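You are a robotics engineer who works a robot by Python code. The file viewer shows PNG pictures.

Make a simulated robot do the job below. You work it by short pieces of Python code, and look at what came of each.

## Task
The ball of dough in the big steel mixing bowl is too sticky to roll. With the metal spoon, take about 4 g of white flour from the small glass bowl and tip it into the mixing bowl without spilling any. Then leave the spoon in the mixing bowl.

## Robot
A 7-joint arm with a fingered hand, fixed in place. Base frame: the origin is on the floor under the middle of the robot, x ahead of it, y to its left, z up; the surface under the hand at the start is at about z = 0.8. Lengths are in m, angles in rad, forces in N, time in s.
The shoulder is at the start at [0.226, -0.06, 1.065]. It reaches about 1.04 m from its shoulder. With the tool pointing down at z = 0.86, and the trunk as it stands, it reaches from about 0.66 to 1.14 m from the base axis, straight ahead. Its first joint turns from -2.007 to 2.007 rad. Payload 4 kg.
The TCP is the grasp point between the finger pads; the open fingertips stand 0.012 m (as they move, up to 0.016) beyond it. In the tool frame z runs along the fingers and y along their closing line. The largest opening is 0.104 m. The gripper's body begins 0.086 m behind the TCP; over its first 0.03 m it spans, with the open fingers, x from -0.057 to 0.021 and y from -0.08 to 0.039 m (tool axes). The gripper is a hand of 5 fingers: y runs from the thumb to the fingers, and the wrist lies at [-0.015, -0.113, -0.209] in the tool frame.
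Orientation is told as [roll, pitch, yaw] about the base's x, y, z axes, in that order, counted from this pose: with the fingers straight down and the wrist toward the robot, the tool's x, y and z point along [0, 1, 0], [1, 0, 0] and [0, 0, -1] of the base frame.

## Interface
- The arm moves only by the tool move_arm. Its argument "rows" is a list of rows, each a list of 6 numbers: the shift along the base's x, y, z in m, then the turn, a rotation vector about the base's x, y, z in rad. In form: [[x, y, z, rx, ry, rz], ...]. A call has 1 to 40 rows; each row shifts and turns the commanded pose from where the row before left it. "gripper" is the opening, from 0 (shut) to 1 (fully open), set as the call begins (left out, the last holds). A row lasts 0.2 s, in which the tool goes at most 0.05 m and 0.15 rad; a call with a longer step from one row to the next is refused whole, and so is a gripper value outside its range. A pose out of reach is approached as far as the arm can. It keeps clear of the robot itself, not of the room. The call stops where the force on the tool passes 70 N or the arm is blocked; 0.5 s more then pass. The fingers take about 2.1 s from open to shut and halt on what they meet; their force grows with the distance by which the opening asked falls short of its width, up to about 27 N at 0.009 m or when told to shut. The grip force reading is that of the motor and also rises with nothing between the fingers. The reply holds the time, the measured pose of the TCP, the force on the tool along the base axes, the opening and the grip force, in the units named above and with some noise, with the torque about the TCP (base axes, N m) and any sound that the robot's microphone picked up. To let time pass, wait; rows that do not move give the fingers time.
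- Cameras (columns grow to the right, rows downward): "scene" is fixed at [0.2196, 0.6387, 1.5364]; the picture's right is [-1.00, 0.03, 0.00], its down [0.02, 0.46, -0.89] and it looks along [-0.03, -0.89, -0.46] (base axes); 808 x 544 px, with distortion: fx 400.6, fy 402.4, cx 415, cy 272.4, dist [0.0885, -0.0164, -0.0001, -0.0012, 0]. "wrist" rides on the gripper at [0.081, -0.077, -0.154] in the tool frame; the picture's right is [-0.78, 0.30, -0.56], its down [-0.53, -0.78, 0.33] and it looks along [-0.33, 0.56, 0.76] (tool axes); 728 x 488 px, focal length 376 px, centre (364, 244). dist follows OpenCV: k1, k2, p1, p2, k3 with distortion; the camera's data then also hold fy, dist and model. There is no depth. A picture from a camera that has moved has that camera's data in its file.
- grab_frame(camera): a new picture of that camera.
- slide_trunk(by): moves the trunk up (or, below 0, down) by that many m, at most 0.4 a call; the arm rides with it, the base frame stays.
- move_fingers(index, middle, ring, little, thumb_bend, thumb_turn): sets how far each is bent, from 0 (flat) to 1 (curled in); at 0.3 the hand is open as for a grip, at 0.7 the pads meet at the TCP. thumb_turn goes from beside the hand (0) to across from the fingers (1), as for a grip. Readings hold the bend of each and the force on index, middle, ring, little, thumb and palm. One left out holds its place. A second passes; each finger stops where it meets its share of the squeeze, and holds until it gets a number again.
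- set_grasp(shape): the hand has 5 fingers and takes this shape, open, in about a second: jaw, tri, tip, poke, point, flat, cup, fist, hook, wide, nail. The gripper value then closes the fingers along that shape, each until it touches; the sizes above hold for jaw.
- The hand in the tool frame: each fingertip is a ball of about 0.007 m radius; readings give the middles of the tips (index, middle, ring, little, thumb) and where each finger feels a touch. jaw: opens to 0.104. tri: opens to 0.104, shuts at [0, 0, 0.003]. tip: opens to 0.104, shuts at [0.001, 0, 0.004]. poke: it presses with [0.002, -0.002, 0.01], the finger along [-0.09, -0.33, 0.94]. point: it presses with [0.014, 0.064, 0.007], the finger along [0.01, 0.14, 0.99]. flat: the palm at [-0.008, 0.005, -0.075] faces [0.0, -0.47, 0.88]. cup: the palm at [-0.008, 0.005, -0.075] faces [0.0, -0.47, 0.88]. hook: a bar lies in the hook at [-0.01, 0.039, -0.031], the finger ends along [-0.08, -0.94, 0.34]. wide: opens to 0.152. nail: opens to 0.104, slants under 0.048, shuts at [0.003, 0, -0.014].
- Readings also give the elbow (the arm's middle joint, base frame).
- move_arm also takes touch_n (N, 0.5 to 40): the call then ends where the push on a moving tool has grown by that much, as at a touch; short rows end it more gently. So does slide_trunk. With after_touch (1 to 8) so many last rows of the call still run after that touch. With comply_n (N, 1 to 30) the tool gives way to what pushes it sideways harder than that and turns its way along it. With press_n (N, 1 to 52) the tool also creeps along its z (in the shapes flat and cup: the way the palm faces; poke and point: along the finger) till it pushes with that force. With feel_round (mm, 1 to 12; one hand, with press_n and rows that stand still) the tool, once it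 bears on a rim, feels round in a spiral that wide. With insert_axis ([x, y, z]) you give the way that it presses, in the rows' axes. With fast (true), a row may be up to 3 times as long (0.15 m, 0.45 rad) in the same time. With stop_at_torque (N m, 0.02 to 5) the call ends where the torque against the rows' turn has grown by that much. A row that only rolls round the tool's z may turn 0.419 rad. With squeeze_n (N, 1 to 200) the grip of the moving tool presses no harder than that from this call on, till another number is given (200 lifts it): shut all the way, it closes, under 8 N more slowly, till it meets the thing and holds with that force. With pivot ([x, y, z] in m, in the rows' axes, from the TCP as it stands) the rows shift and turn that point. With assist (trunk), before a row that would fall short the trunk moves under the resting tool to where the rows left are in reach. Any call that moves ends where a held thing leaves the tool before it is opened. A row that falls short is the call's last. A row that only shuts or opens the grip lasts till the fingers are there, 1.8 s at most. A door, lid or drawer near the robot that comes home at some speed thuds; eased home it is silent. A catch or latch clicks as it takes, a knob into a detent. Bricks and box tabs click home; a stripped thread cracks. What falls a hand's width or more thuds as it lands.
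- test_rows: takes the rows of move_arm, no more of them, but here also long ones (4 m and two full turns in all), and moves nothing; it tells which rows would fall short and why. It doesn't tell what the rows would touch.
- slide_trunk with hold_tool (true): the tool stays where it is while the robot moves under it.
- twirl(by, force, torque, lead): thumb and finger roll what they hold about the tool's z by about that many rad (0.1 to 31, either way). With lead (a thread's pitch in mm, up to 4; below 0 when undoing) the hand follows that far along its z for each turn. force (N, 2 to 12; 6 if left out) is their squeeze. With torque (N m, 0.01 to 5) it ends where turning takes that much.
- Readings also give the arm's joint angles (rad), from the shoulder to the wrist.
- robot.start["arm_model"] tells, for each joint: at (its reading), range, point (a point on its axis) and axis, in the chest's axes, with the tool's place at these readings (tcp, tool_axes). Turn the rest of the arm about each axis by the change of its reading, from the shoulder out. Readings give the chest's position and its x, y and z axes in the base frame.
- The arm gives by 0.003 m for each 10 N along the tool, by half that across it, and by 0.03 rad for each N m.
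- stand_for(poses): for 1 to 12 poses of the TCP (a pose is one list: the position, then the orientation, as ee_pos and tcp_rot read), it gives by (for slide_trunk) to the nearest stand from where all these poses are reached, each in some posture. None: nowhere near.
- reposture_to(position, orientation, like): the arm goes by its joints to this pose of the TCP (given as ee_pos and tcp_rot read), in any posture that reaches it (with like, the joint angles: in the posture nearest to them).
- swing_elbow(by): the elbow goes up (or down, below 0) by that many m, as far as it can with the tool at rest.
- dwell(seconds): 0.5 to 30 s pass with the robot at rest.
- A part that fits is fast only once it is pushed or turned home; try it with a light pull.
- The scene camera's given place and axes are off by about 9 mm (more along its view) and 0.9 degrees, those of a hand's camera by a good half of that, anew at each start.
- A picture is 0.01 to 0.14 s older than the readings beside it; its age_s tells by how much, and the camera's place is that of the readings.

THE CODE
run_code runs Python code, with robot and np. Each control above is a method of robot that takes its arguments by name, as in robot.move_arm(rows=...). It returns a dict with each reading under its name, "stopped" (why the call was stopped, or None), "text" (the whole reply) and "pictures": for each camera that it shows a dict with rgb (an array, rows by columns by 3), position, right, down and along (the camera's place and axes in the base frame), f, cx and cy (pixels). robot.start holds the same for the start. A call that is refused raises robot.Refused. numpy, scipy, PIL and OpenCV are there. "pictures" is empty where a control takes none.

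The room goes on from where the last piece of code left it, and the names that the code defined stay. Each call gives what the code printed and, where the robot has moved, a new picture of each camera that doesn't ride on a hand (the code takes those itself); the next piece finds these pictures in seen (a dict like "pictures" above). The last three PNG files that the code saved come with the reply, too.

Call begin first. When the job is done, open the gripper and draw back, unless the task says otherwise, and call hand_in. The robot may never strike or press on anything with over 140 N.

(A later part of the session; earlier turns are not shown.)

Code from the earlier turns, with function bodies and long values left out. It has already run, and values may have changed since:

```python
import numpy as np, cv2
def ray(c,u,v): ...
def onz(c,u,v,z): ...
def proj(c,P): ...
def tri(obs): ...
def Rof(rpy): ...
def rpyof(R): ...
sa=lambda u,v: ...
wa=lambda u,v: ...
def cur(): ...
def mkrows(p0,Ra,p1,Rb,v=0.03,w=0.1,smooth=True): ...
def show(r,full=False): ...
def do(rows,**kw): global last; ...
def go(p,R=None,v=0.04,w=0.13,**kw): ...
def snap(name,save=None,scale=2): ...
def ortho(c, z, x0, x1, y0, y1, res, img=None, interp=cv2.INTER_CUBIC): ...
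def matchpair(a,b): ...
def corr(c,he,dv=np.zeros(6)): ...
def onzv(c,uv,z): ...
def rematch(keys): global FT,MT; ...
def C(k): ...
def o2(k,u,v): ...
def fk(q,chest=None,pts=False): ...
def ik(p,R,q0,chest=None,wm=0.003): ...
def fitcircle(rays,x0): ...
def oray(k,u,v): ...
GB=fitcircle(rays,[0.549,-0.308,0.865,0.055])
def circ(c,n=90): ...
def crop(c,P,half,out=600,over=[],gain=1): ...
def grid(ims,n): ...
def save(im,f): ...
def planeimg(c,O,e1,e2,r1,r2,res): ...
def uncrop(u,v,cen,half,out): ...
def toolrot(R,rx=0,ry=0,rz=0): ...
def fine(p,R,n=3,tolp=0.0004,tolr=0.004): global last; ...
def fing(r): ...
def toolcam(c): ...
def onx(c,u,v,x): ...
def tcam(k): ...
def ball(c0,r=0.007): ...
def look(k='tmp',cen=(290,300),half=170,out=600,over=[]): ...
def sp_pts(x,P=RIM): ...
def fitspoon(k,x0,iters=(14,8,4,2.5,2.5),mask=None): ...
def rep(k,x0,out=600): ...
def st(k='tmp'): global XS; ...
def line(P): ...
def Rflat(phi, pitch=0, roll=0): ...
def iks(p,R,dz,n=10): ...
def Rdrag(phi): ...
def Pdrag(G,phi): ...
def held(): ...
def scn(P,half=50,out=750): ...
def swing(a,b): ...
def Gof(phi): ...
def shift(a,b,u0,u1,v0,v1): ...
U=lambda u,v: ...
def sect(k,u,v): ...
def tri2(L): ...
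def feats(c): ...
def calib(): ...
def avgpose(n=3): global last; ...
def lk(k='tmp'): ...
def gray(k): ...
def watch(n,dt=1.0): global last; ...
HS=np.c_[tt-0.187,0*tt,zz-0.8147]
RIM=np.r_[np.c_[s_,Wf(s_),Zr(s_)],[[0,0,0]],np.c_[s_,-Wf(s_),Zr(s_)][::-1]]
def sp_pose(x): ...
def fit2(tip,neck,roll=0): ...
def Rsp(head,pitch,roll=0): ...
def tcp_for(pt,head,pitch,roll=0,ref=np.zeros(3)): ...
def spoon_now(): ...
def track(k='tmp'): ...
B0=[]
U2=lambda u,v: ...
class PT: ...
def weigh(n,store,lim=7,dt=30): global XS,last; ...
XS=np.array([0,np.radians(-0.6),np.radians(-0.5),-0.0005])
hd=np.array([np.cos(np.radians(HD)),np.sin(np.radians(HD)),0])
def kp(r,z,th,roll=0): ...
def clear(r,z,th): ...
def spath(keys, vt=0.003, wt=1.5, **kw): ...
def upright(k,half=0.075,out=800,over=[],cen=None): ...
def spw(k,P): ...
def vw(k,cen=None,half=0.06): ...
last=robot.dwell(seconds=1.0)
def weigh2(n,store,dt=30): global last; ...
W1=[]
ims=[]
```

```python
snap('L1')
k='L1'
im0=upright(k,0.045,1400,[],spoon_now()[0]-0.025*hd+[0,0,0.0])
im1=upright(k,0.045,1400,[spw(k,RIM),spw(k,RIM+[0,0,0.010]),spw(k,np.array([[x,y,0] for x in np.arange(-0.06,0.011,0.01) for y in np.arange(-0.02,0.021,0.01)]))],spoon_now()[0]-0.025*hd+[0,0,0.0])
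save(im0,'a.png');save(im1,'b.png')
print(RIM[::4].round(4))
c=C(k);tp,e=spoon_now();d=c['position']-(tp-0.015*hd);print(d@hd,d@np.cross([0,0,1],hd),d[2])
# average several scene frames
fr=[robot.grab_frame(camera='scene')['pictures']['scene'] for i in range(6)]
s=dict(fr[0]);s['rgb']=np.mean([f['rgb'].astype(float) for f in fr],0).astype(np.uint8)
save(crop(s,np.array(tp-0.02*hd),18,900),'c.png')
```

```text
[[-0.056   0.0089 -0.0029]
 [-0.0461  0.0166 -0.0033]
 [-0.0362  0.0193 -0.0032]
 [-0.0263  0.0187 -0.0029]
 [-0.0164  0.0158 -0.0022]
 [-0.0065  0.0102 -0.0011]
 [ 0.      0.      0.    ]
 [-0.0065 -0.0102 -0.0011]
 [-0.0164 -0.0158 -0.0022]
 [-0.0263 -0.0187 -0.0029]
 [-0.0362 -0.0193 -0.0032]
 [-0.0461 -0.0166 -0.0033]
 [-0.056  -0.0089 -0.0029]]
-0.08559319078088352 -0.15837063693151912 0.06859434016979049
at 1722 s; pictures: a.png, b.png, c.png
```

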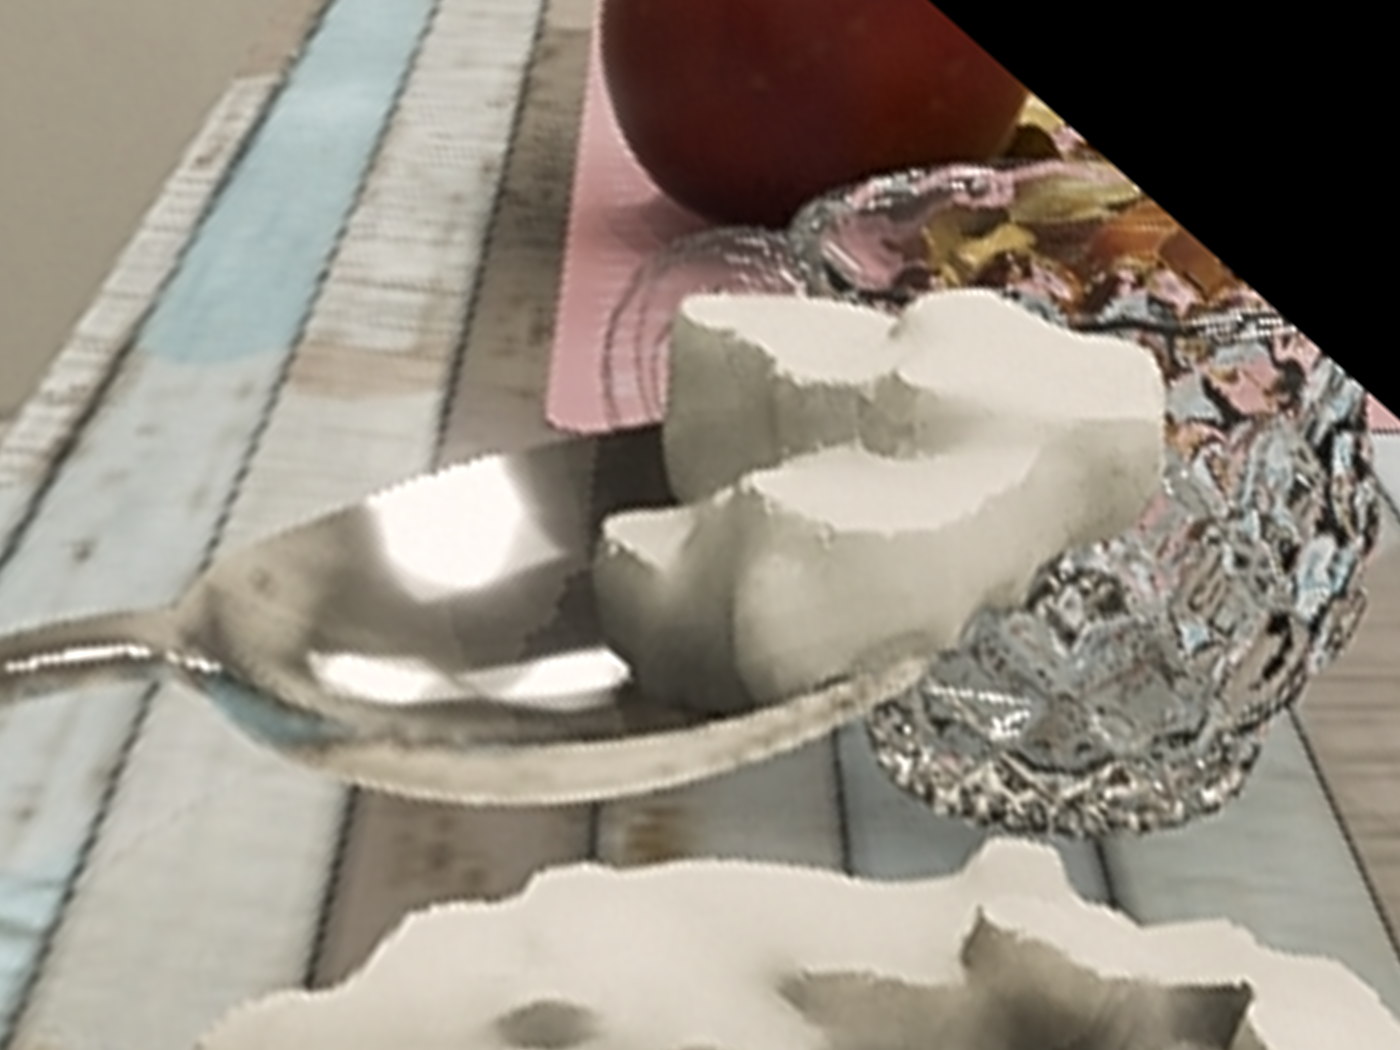

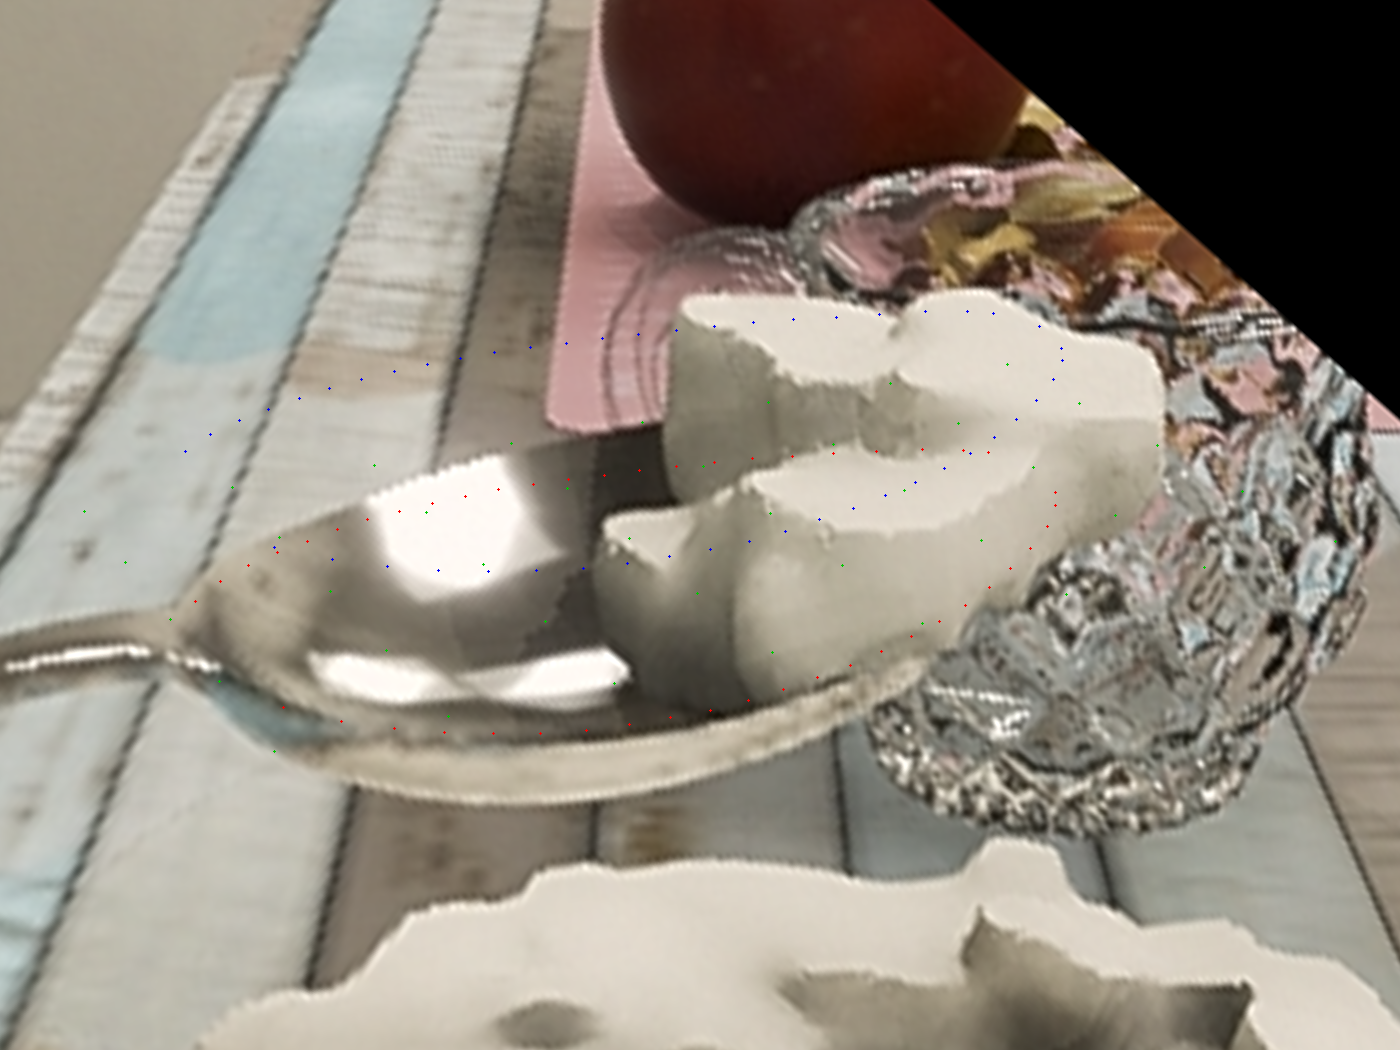

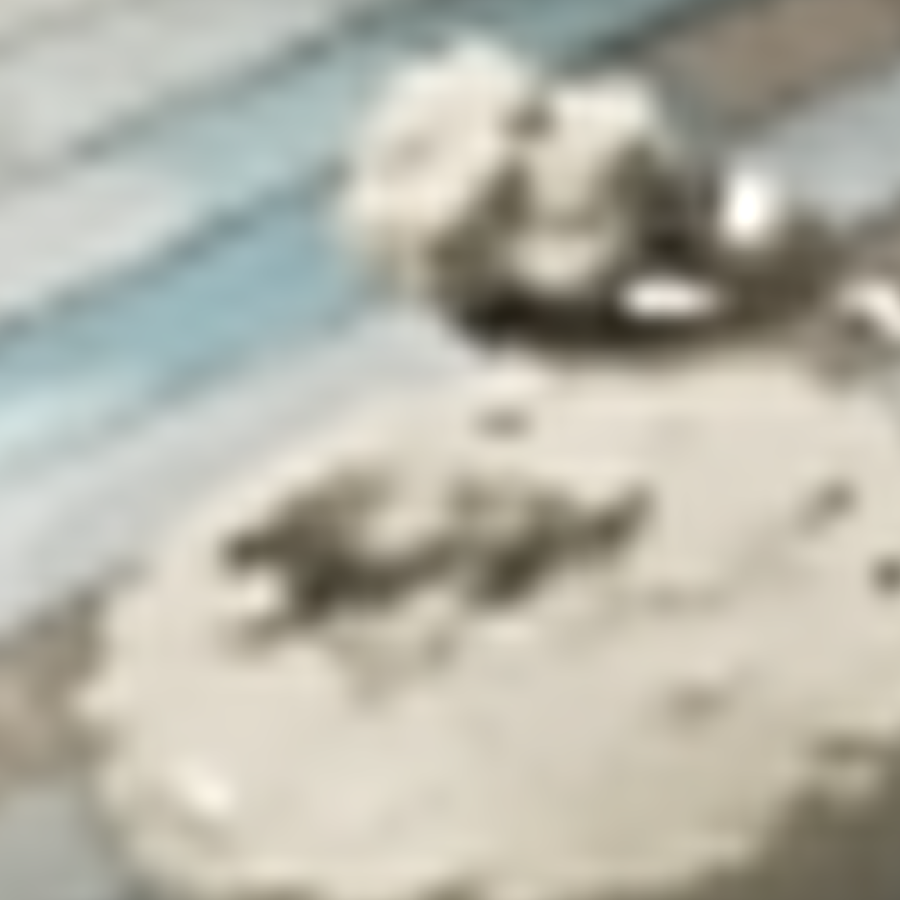

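```python
def vh(k,half=0.042,out=800):
    # spoon-fixed upright view
    snap(k);c=tcam(k);Rs,ts=sp_pose(XS);cen=ts+Rs@np.array([-0.022,0,0.002])
    al=cen-c['position'];al/=np.linalg.norm(al);up=Rs[:,2];rt=np.cross(al,up);rt/=np.linalg.norm(rt);dn=np.cross(al,rt)
    im=planeimg(c,cen,rt,-dn,(-half,half),(-half*0.75,half*0.75),2*half/out)[:int(out*0.75),:out].copy()
    cv2.putText(im,k,(10,30),cv2.FONT_HERSHEY_SIMPLEX,1,(255,0,0),2);ims.append(im)
ims=[];vh('0')
for k in [(0.016,0.878,8),(0.014,0.866,14),(0.014,0.864,18)]: print(k,np.round(clear(*k),4))
spath([(0.018,0.893,0),(0.016,0.878,8),(0.014,0.866,14)],vt=0.0015,wt=0.6,touch_n=3);vh('14')
spath([(0.014,0.866,14),(0.014,0.864,18)],vt=0.0015,wt=0.4,touch_n=3);last=robot.dwell(seconds=2);vh('18')
ims.append(scn([GB[0],GB[1],0.86],35,800)[100:700])
save(grid(ims,2),'n0.png')
```

```text
(0.016, 0.878, 8) [0.0237 0.8669 0.8309]
(0.014, 0.866, 14) [0.0177 0.8594 0.8379]
(0.014, 0.864, 18) [0.0189 0.8586 0.8452]
t 1726.8 pos [0.4197, -0.2648, 0.8821] rot [-1.048, 1.532, -3.065] F [0.2, 0.3, -1.0] T [0.02, 0.0, 0.02] w 0.0 g 26.6 stop None
 tip r 0.0151 lat -0.0009 z 0.8677 [-20.2  13.7   0.3] [15.7, 11.3]
t 1729.3 pos [0.4186, -0.2626, 0.8915] rot [-1.333, 1.459, 2.937] F [-0.1, -1.6, -0.1] T [0.04, 0.04, -0.01] w 0.0 g 27.7 stop None
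 tip r 0.0117 lat 0.0013 z 0.8657 [-20.   18.    0.3] [15.1, 11.2]
at 1731 s; pictures: scene, n0.png
```

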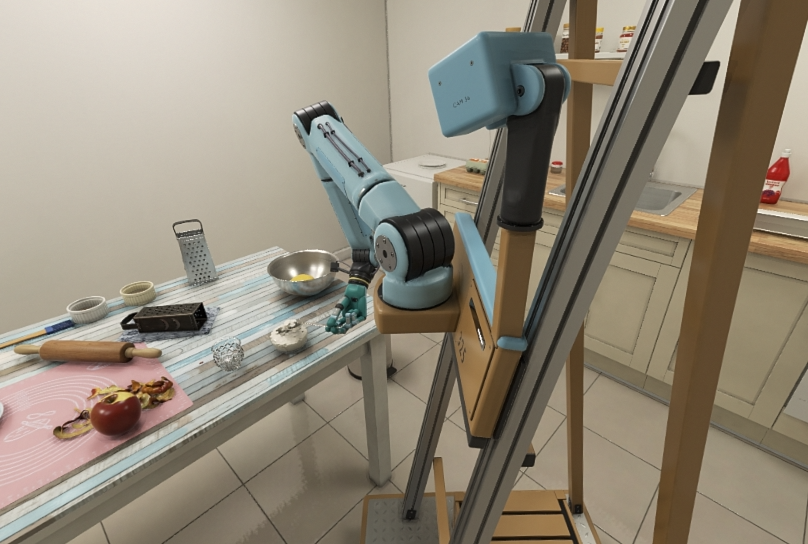

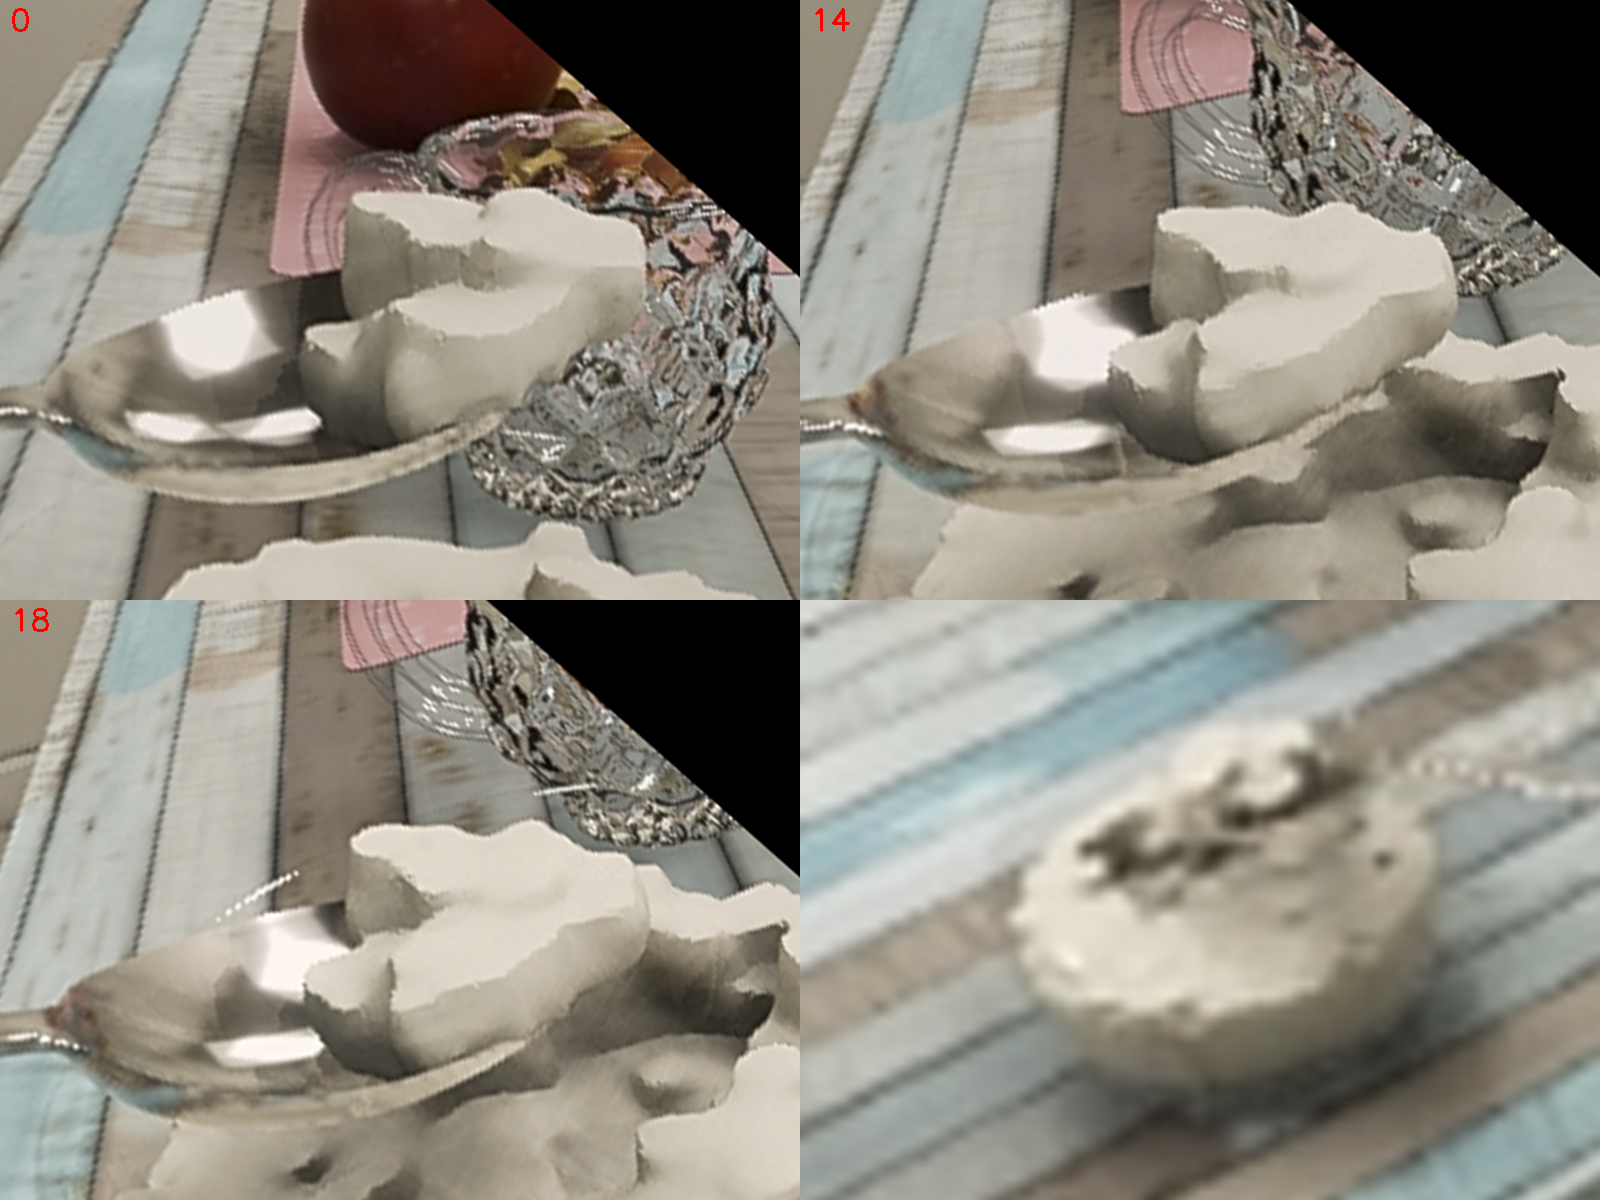

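```python
ims=[];th=18
for t in [21,24]:
    spath([(0.014,0.864,th),(0.014,0.864,t)],vt=0.0015,wt=0.4,touch_n=3);last=robot.dwell(seconds=3);vh(str(t));th=t
save(grid(ims,2),'n0.png')
```

```text
t 1733.2 pos [0.4232, -0.2665, 0.8971] rot [-1.329, 1.41, 2.943] F [-0.4, 0.4, 0.3] T [0.05, 0.08, -0.03] w 0.0 g 27.5 stop None
 tip r 0.016 lat -0.0007 z 0.864 [-20.   20.8  -0.2] [15.1, 11.3]
t 1738.1 pos [0.4213, -0.2662, 0.9071] rot [-1.368, 1.358, 2.902] F [-0.5, 0.7, 0.1] T [0.01, 0.0, -0.01] w 0.0 g 27.0 stop None
 tip r 0.0121 lat -0.0015 z 0.8662 [-20.2  23.8  -0.2] [14.6, 12.1]
at 1741 s; pictures: scene, n0.png
```

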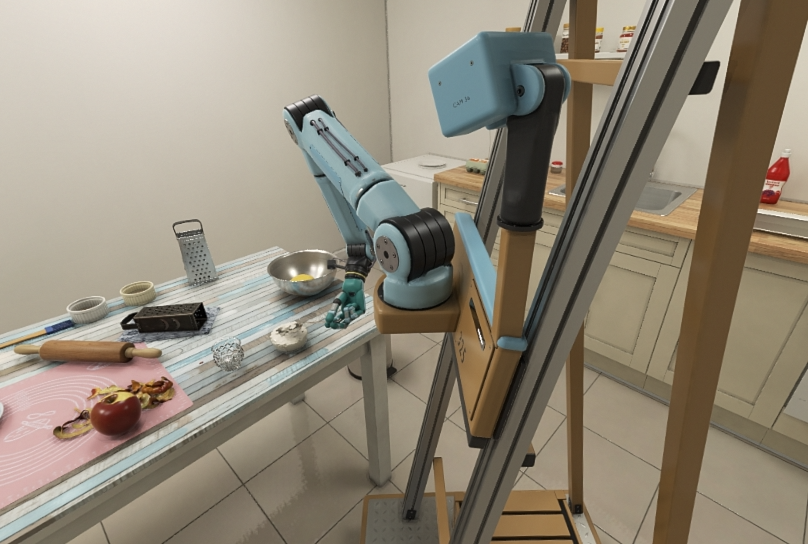

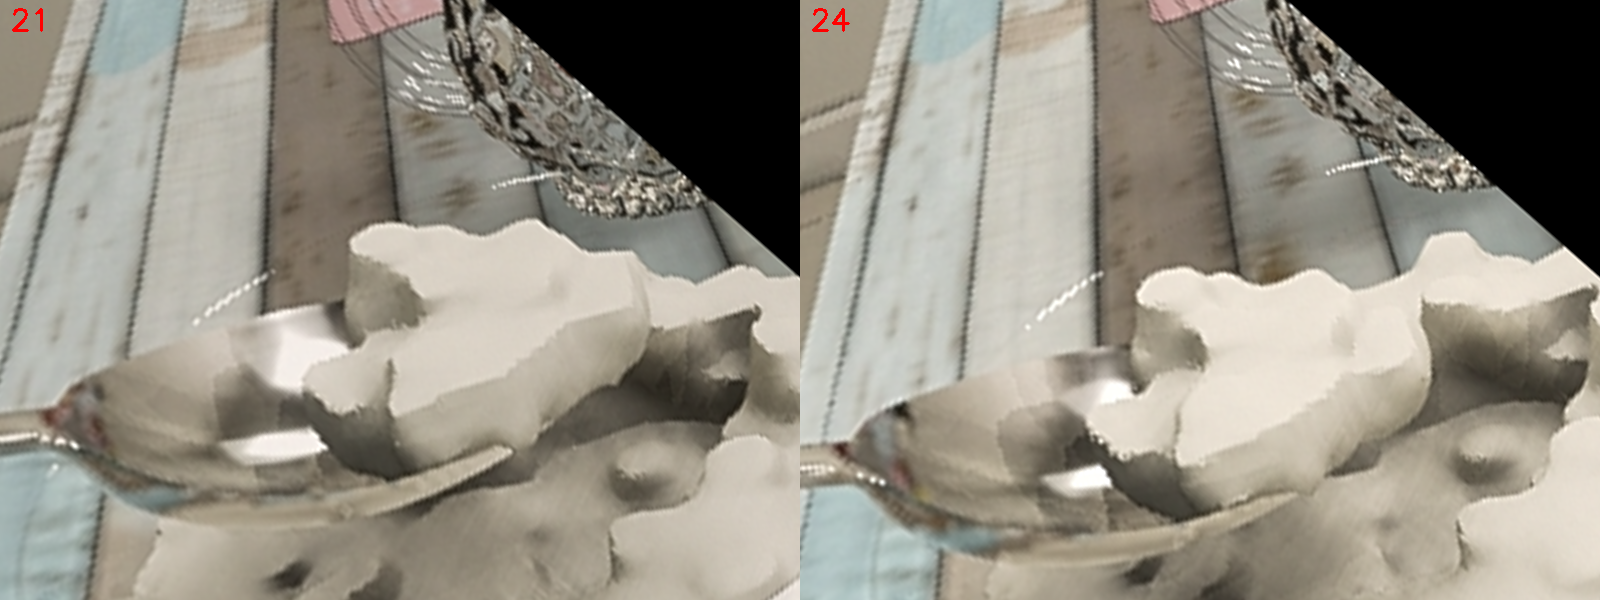

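```python
ims=[]
for t in [26.5,29]:
    spath([(0.014,0.865,th),(0.014,0.866,t)],vt=0.0015,wt=0.4,touch_n=3);last=robot.dwell(seconds=3);vh(str(t));th=t
save(grid(ims,2),'n0.png')
```

```text
t 1743.6 pos [0.4271, -0.2652, 0.9121] rot [-1.393, 1.311, 2.877] F [-0.3, -0.6, -0.1] T [0.0, 0.02, -0.01] w 0.0 g 27.6 stop None
 tip r 0.0151 lat 0.0014 z 0.8642 [-20.2  26.5  -0.1] [14.8, 13.5]
t 1748.4 pos [0.4281, -0.2675, 0.9218] rot [-1.424, 1.266, 2.845] F [0.1, -0.5, -1.1] T [-0.01, 0.06, 0.01] w 0.0 g 26.4 stop None
 tip r 0.0146 lat -0.0004 z 0.8674 [-20.1  29.1   0.2] [15.0, 12.1]
at 1751 s; pictures: scene, n0.png
```

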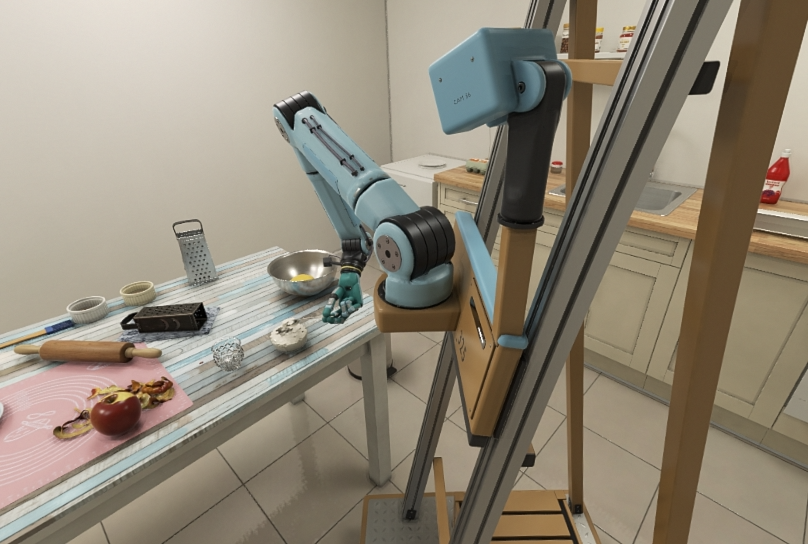

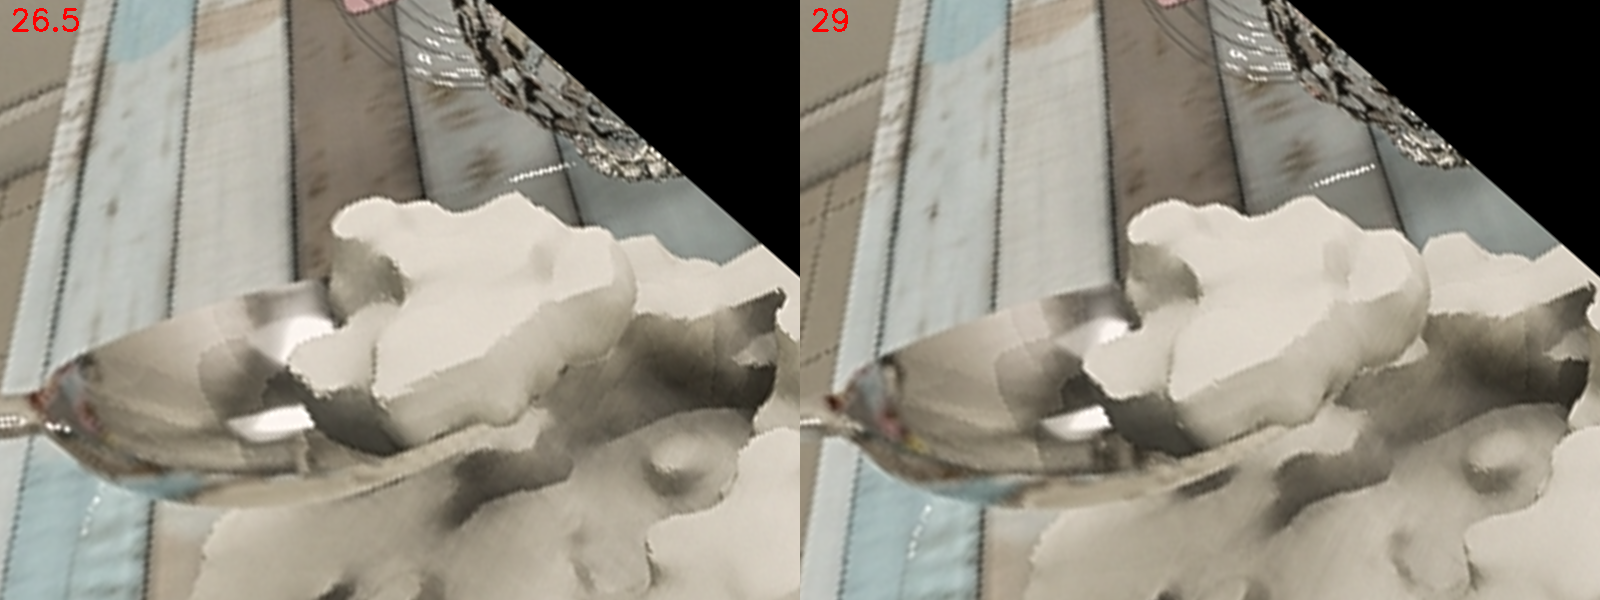

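```python
ims=[]
for t in [31.5,34]:
    spath([(0.014,0.866,th),(0.014,0.866,t)],vt=0.0015,wt=0.4,touch_n=3);last=robot.dwell(seconds=3);vh(str(t));th=t
save(grid(ims,2),'n0.png')
```

```text
t 1753.1 pos [0.4292, -0.2685, 0.9241] rot [-1.399, 1.23, 2.871] F [-0.3, -0.9, -0.5] T [0.0, -0.01, 0.01] w 0.0 g 26.7 stop None
 tip r 0.0139 lat -0.0013 z 0.8646 [-20.3  31.1  -0.5] [15.6, 11.8]
t 1757.9 pos [0.4313, -0.267, 0.9329] rot [-1.442, 1.174, 2.83] F [0.0, -0.2, -1.0] T [0.02, 0.02, -0.01] w 0.0 g 26.9 stop None
 tip r 0.0118 lat 0.0015 z 0.8655 [-19.9  34.4   0.4] [15.6, 11.2]
at 1761 s; pictures: scene, n0.png
```

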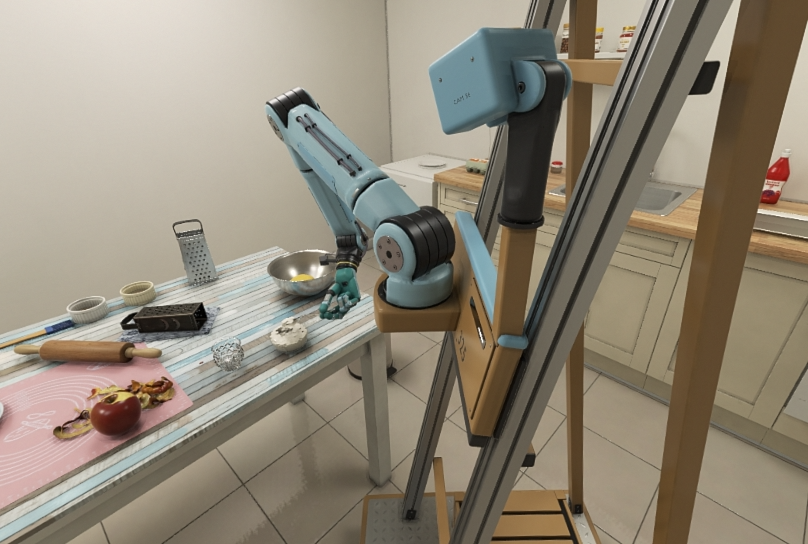

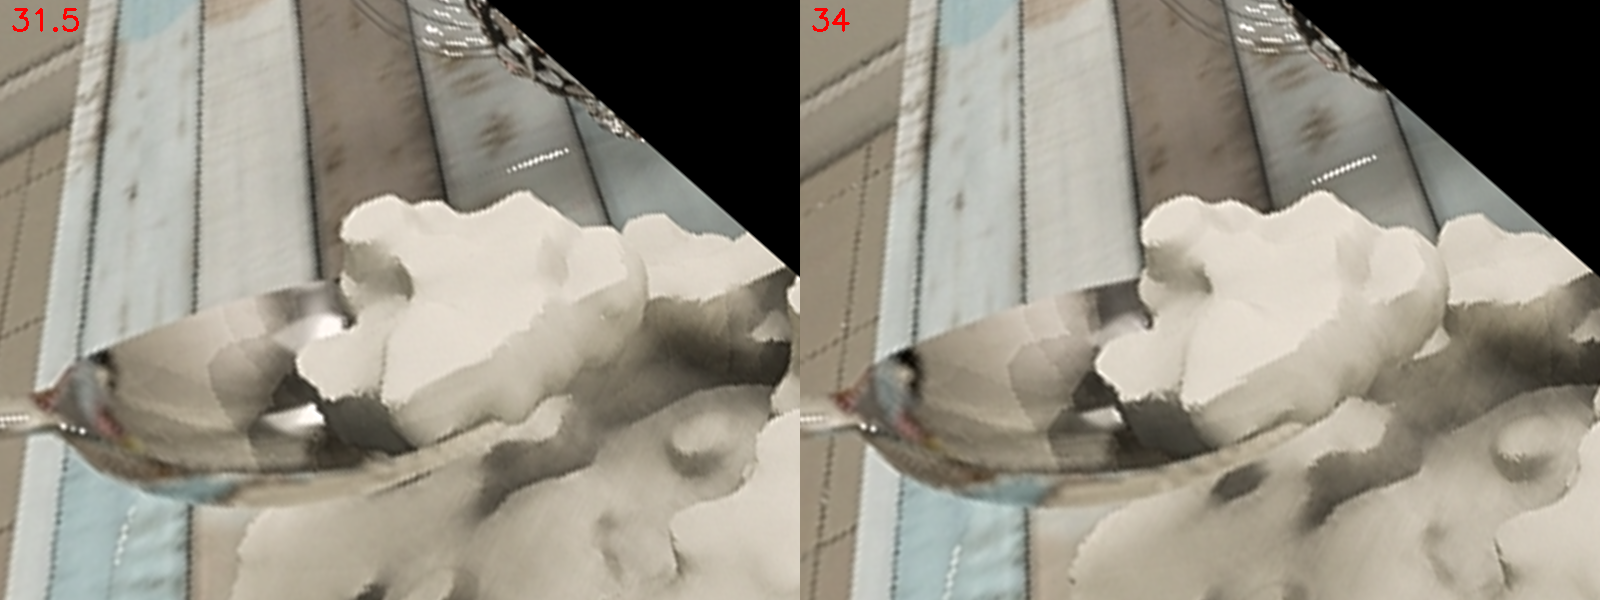

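```python
ims=[]
for t in [36,38]:
    spath([(0.014,0.866,th),(0.014,0.866,t)],vt=0.0015,wt=0.4,touch_n=3);last=robot.dwell(seconds=3);vh(str(t));th=t
save(grid(ims,2),'n0.png')
```

```text
t 1762.3 pos [0.4362, -0.2708, 0.9379] rot [-1.419, 1.15, 2.857] F [0.2, 0.2, 0.4] T [0.01, 0.08, -0.01] w 0.0 g 26.9 stop None
 tip r 0.016 lat -0.0003 z 0.8673 [-20.   35.7  -0.4] [15.6, 11.1]
t 1766.9 pos [0.4374, -0.2693, 0.942] rot [-1.436, 1.106, 2.834] F [0.2, 1.2, -0.6] T [-0.03, 0.0, 0.02] w 0.0 g 26.7 stop None
 tip r 0.0134 lat 0.0009 z 0.8654 [-20.3  38.3  -0. ] [15.9, 10.2]
at 1770 s; pictures: scene, n0.png
```

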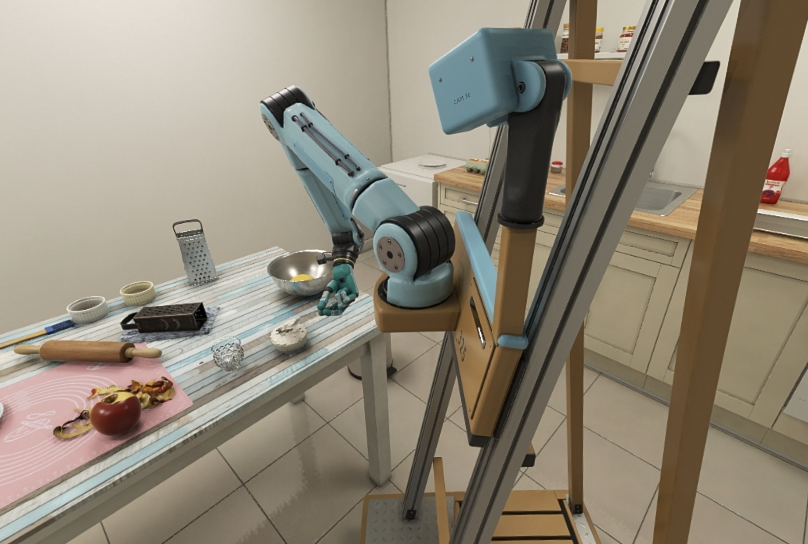

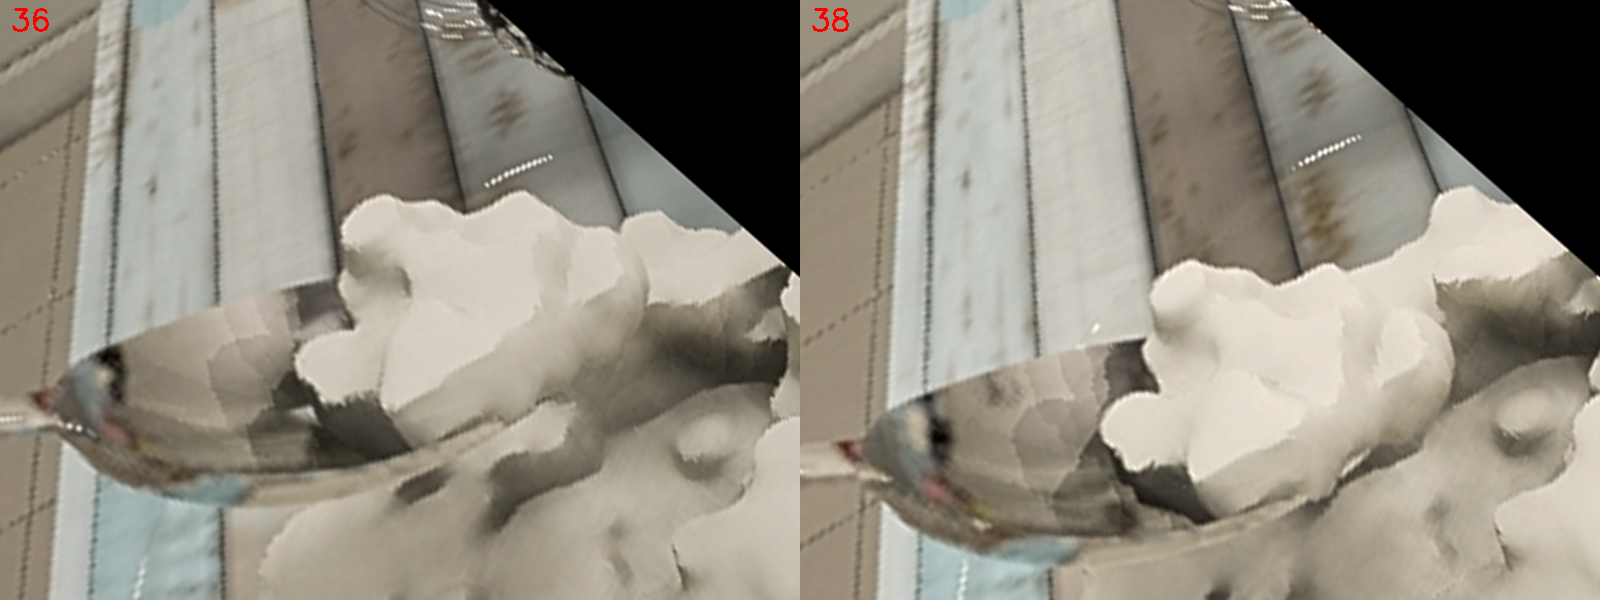

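```python
ims=[]
for t in [40,42]:
    spath([(0.014,0.866,th),(0.014,0.866,t)],vt=0.0015,wt=0.4,touch_n=3);last=robot.dwell(seconds=3);vh(str(t));th=t
save(grid(ims,2),'n0.png')
```

```text
t 1771.2 pos [0.4395, -0.2737, 0.9467] rot [-1.443, 1.081, 2.838] F [-0.4, -0.2, -0.9] T [-0.01, 0.04, -0.02] w 0.0 g 27.5 stop None
 tip r 0.0149 lat -0.001 z 0.8668 [-19.6  39.7   0.2] [15.7, 11.0]
t 1776.2 pos [0.4409, -0.2712, 0.9516] rot [-1.444, 1.039, 2.828] F [0.2, -0.9, -0.1] T [0.0, 0.02, 0.01] w 0.0 g 27.2 stop None
 tip r 0.0119 lat 0.0005 z 0.8663 [-20.1  42.1   0.1] [14.7, 11.7]
at 1779 s; pictures: scene, n0.png
```

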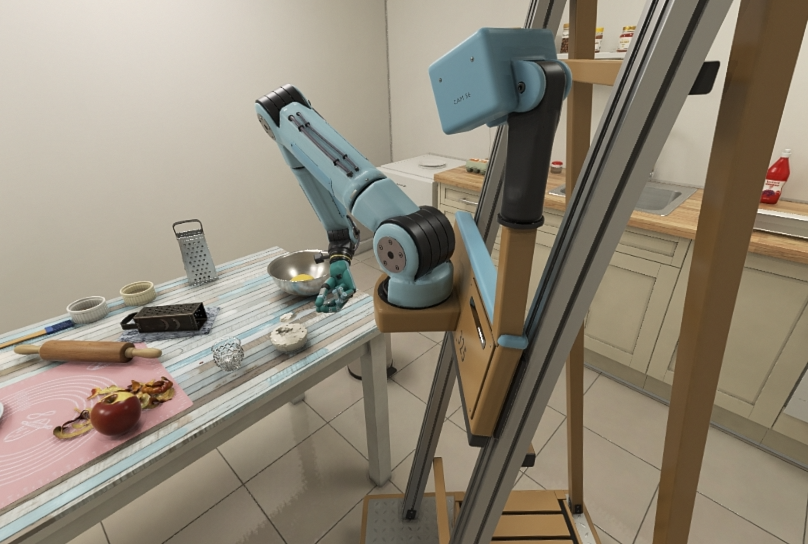

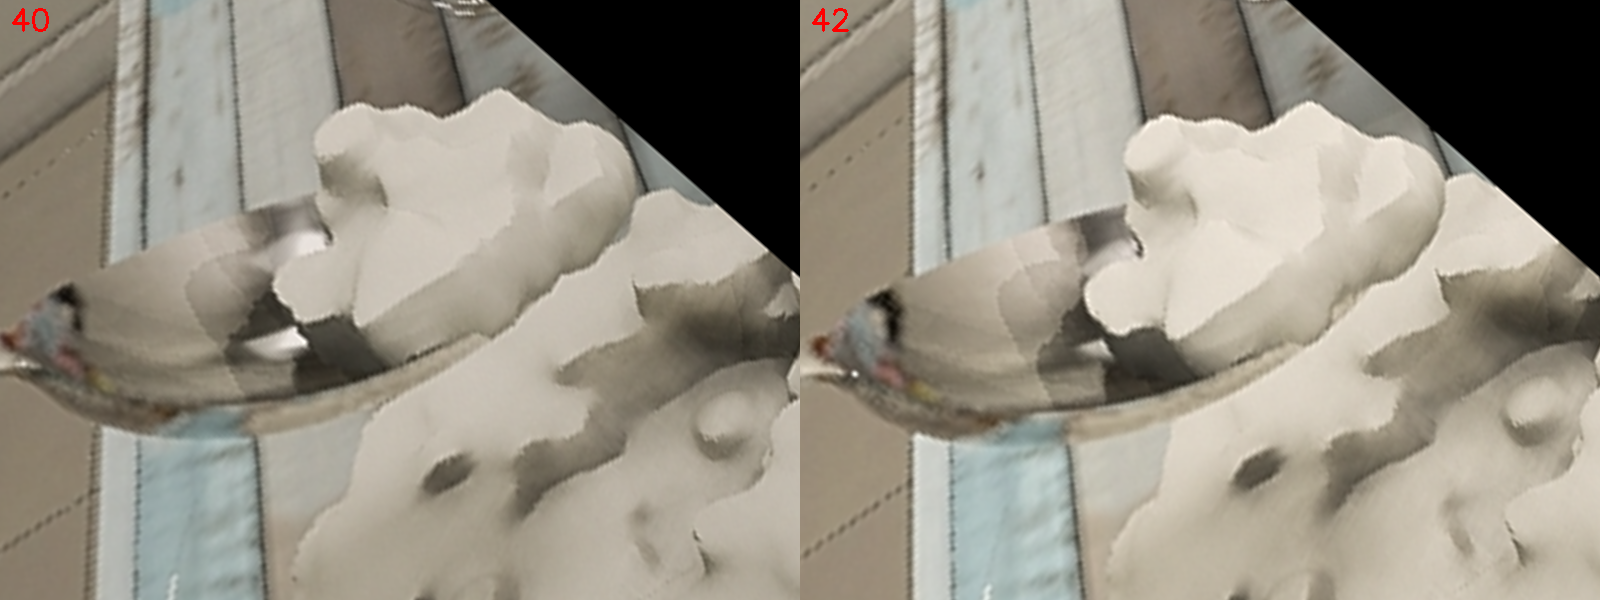

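```python
ims=[]
for t in [44,46]:
    spath([(0.012,0.864,th),(0.010,0.862,t)] if t==44 else [(0.010,0.862,th),(0.010,0.862,t)],vt=0.0015,wt=0.4,touch_n=3);last=robot.dwell(seconds=3);vh(str(t));th=t
save(grid(ims,2),'n0.png')
```

```text
t 1780.5 pos [0.4419, -0.2717, 0.9527] rot [-1.449, 1.002, 2.831] F [-0.8, -0.5, -0.4] T [0.0, 0.07, 0.01] w 0.0 g 26.9 stop None
 tip r 0.0097 lat 0.0014 z 0.8627 [-19.7  44.2   0.2] [16.2, 11.5]
t 1784.9 pos [0.4434, -0.2753, 0.9553] rot [-1.435, 0.974, 2.835] F [-0.4, 0.6, -1.7] T [-0.01, 0.03, 0.02] w 0.0 g 27.2 stop None
 tip r 0.0099 lat -0.0032 z 0.8619 [-20.6  45.8  -0.5] [15.8, 12.0]
at 1788 s; pictures: scene, n0.png
```

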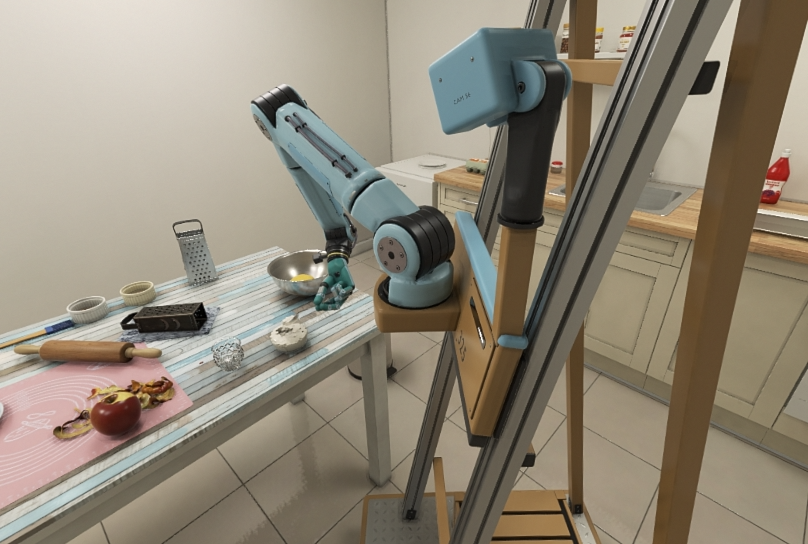

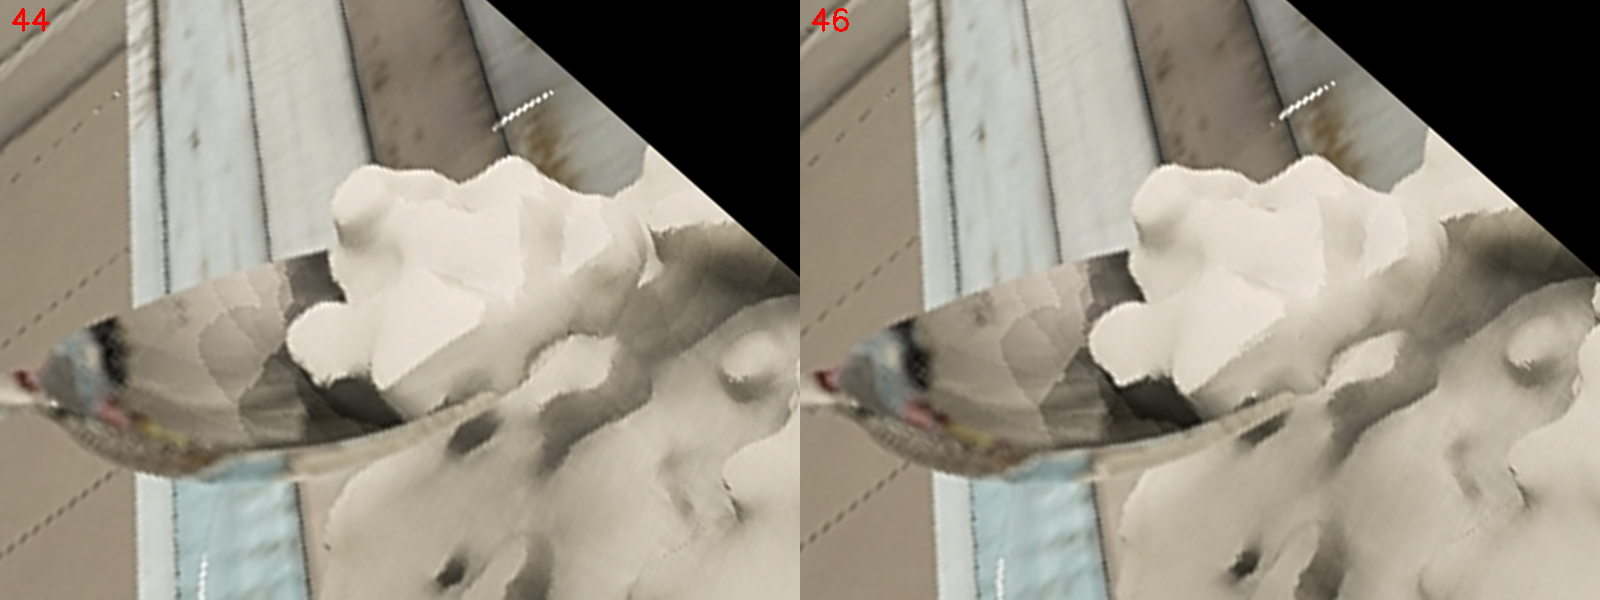

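```python
ims=[]
for t in [48,50]:
    spath([(0.010,0.862,th),(0.010,0.862,t)],vt=0.0015,wt=0.4,touch_n=3);last=robot.dwell(seconds=3);vh(str(t));th=t
save(grid(ims,2),'n0.png')
```

```text
t 1789.8 pos [0.4484, -0.2752, 0.9594] rot [-1.448, 0.931, 2.831] F [0.9, 0.6, -0.3] T [0.02, 0.03, -0.03] w 0.0 g 27.3 stop None
 tip r 0.0104 lat -0.0001 z 0.8608 [-19.9  48.3  -0.1] [15.7, 12.1]
t 1794.3 pos [0.4507, -0.2736, 0.964] rot [-1.454, 0.9, 2.826] F [-0.5, 0.0, -0.8] T [0.01, 0.02, -0.02] w 0.0 g 26.8 stop None
 tip r 0.0088 lat 0.0025 z 0.8618 [-19.7  50.1   0.2] [15.7, 12.0]
at 1797 s; pictures: scene, n0.png
```

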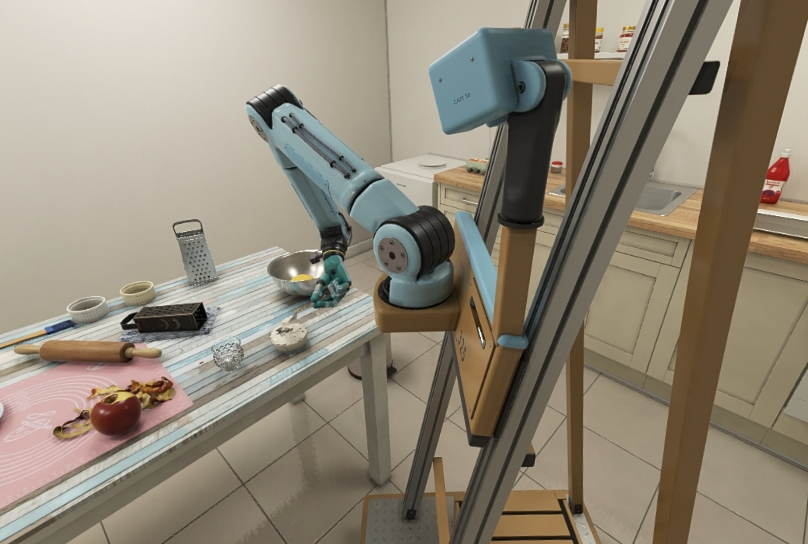

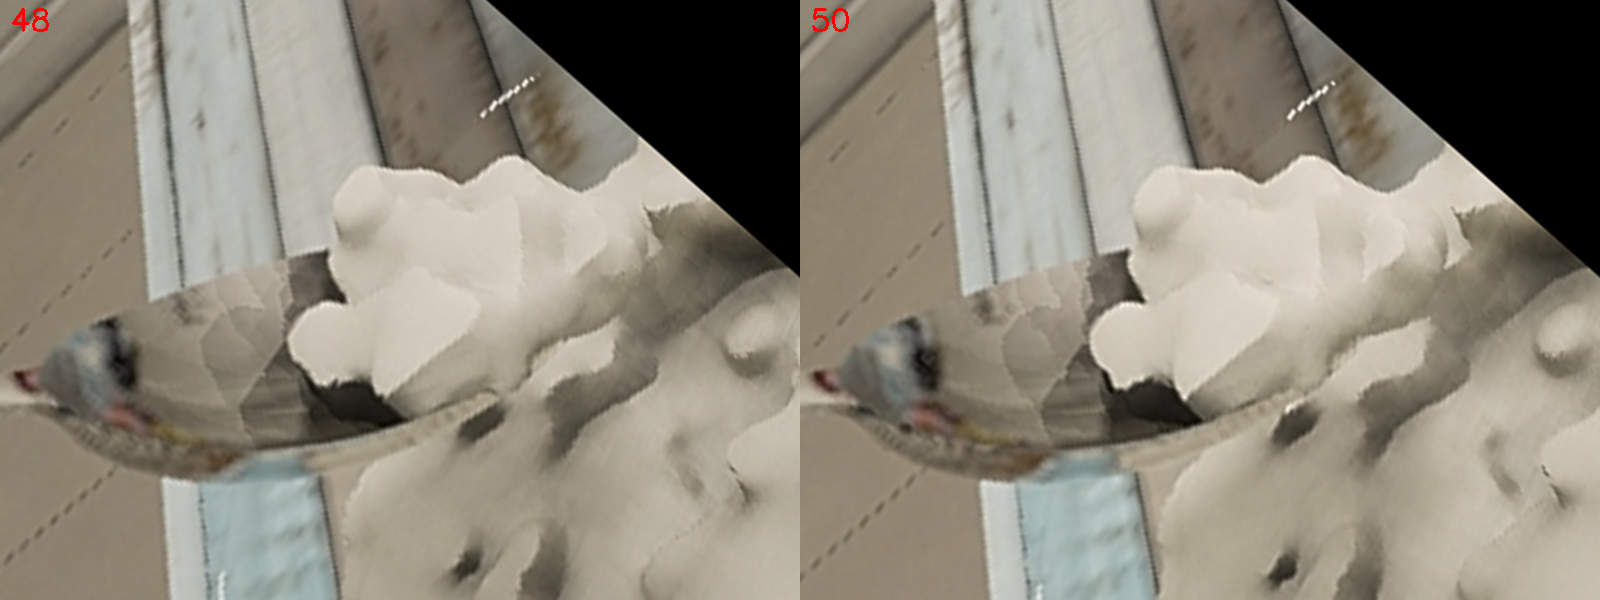

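```python
ims=[]
for t in [51.5,53]:
    spath([(0.010,0.862,th),(0.010,0.862,t)],vt=0.0015,wt=0.3,touch_n=3);last=robot.dwell(seconds=3);vh(str(t));th=t
save(grid(ims,2),'n0.png')
```

```text
t 1798.7 pos [0.4531, -0.2776, 0.9661] rot [-1.448, 0.879, 2.828] F [-0.2, 0.8, -1.1] T [0.01, 0.04, -0.02] w 0.0 g 27.1 stop None
 tip r 0.0103 lat -0.0013 z 0.8616 [-20.2  51.3  -0.3] [15.7, 12.1]
t 1803.0 pos [0.4564, -0.2759, 0.9697] rot [-1.463, 0.849, 2.818] F [-0.5, -0.3, -0.2] T [0.0, 0.03, 0.0] w 0.0 g 27.0 stop None
 tip r 0.0096 lat 0.0026 z 0.8618 [-19.5  53.    0.6] [16.3, 12.1]
at 1806 s; pictures: scene, n0.png
```

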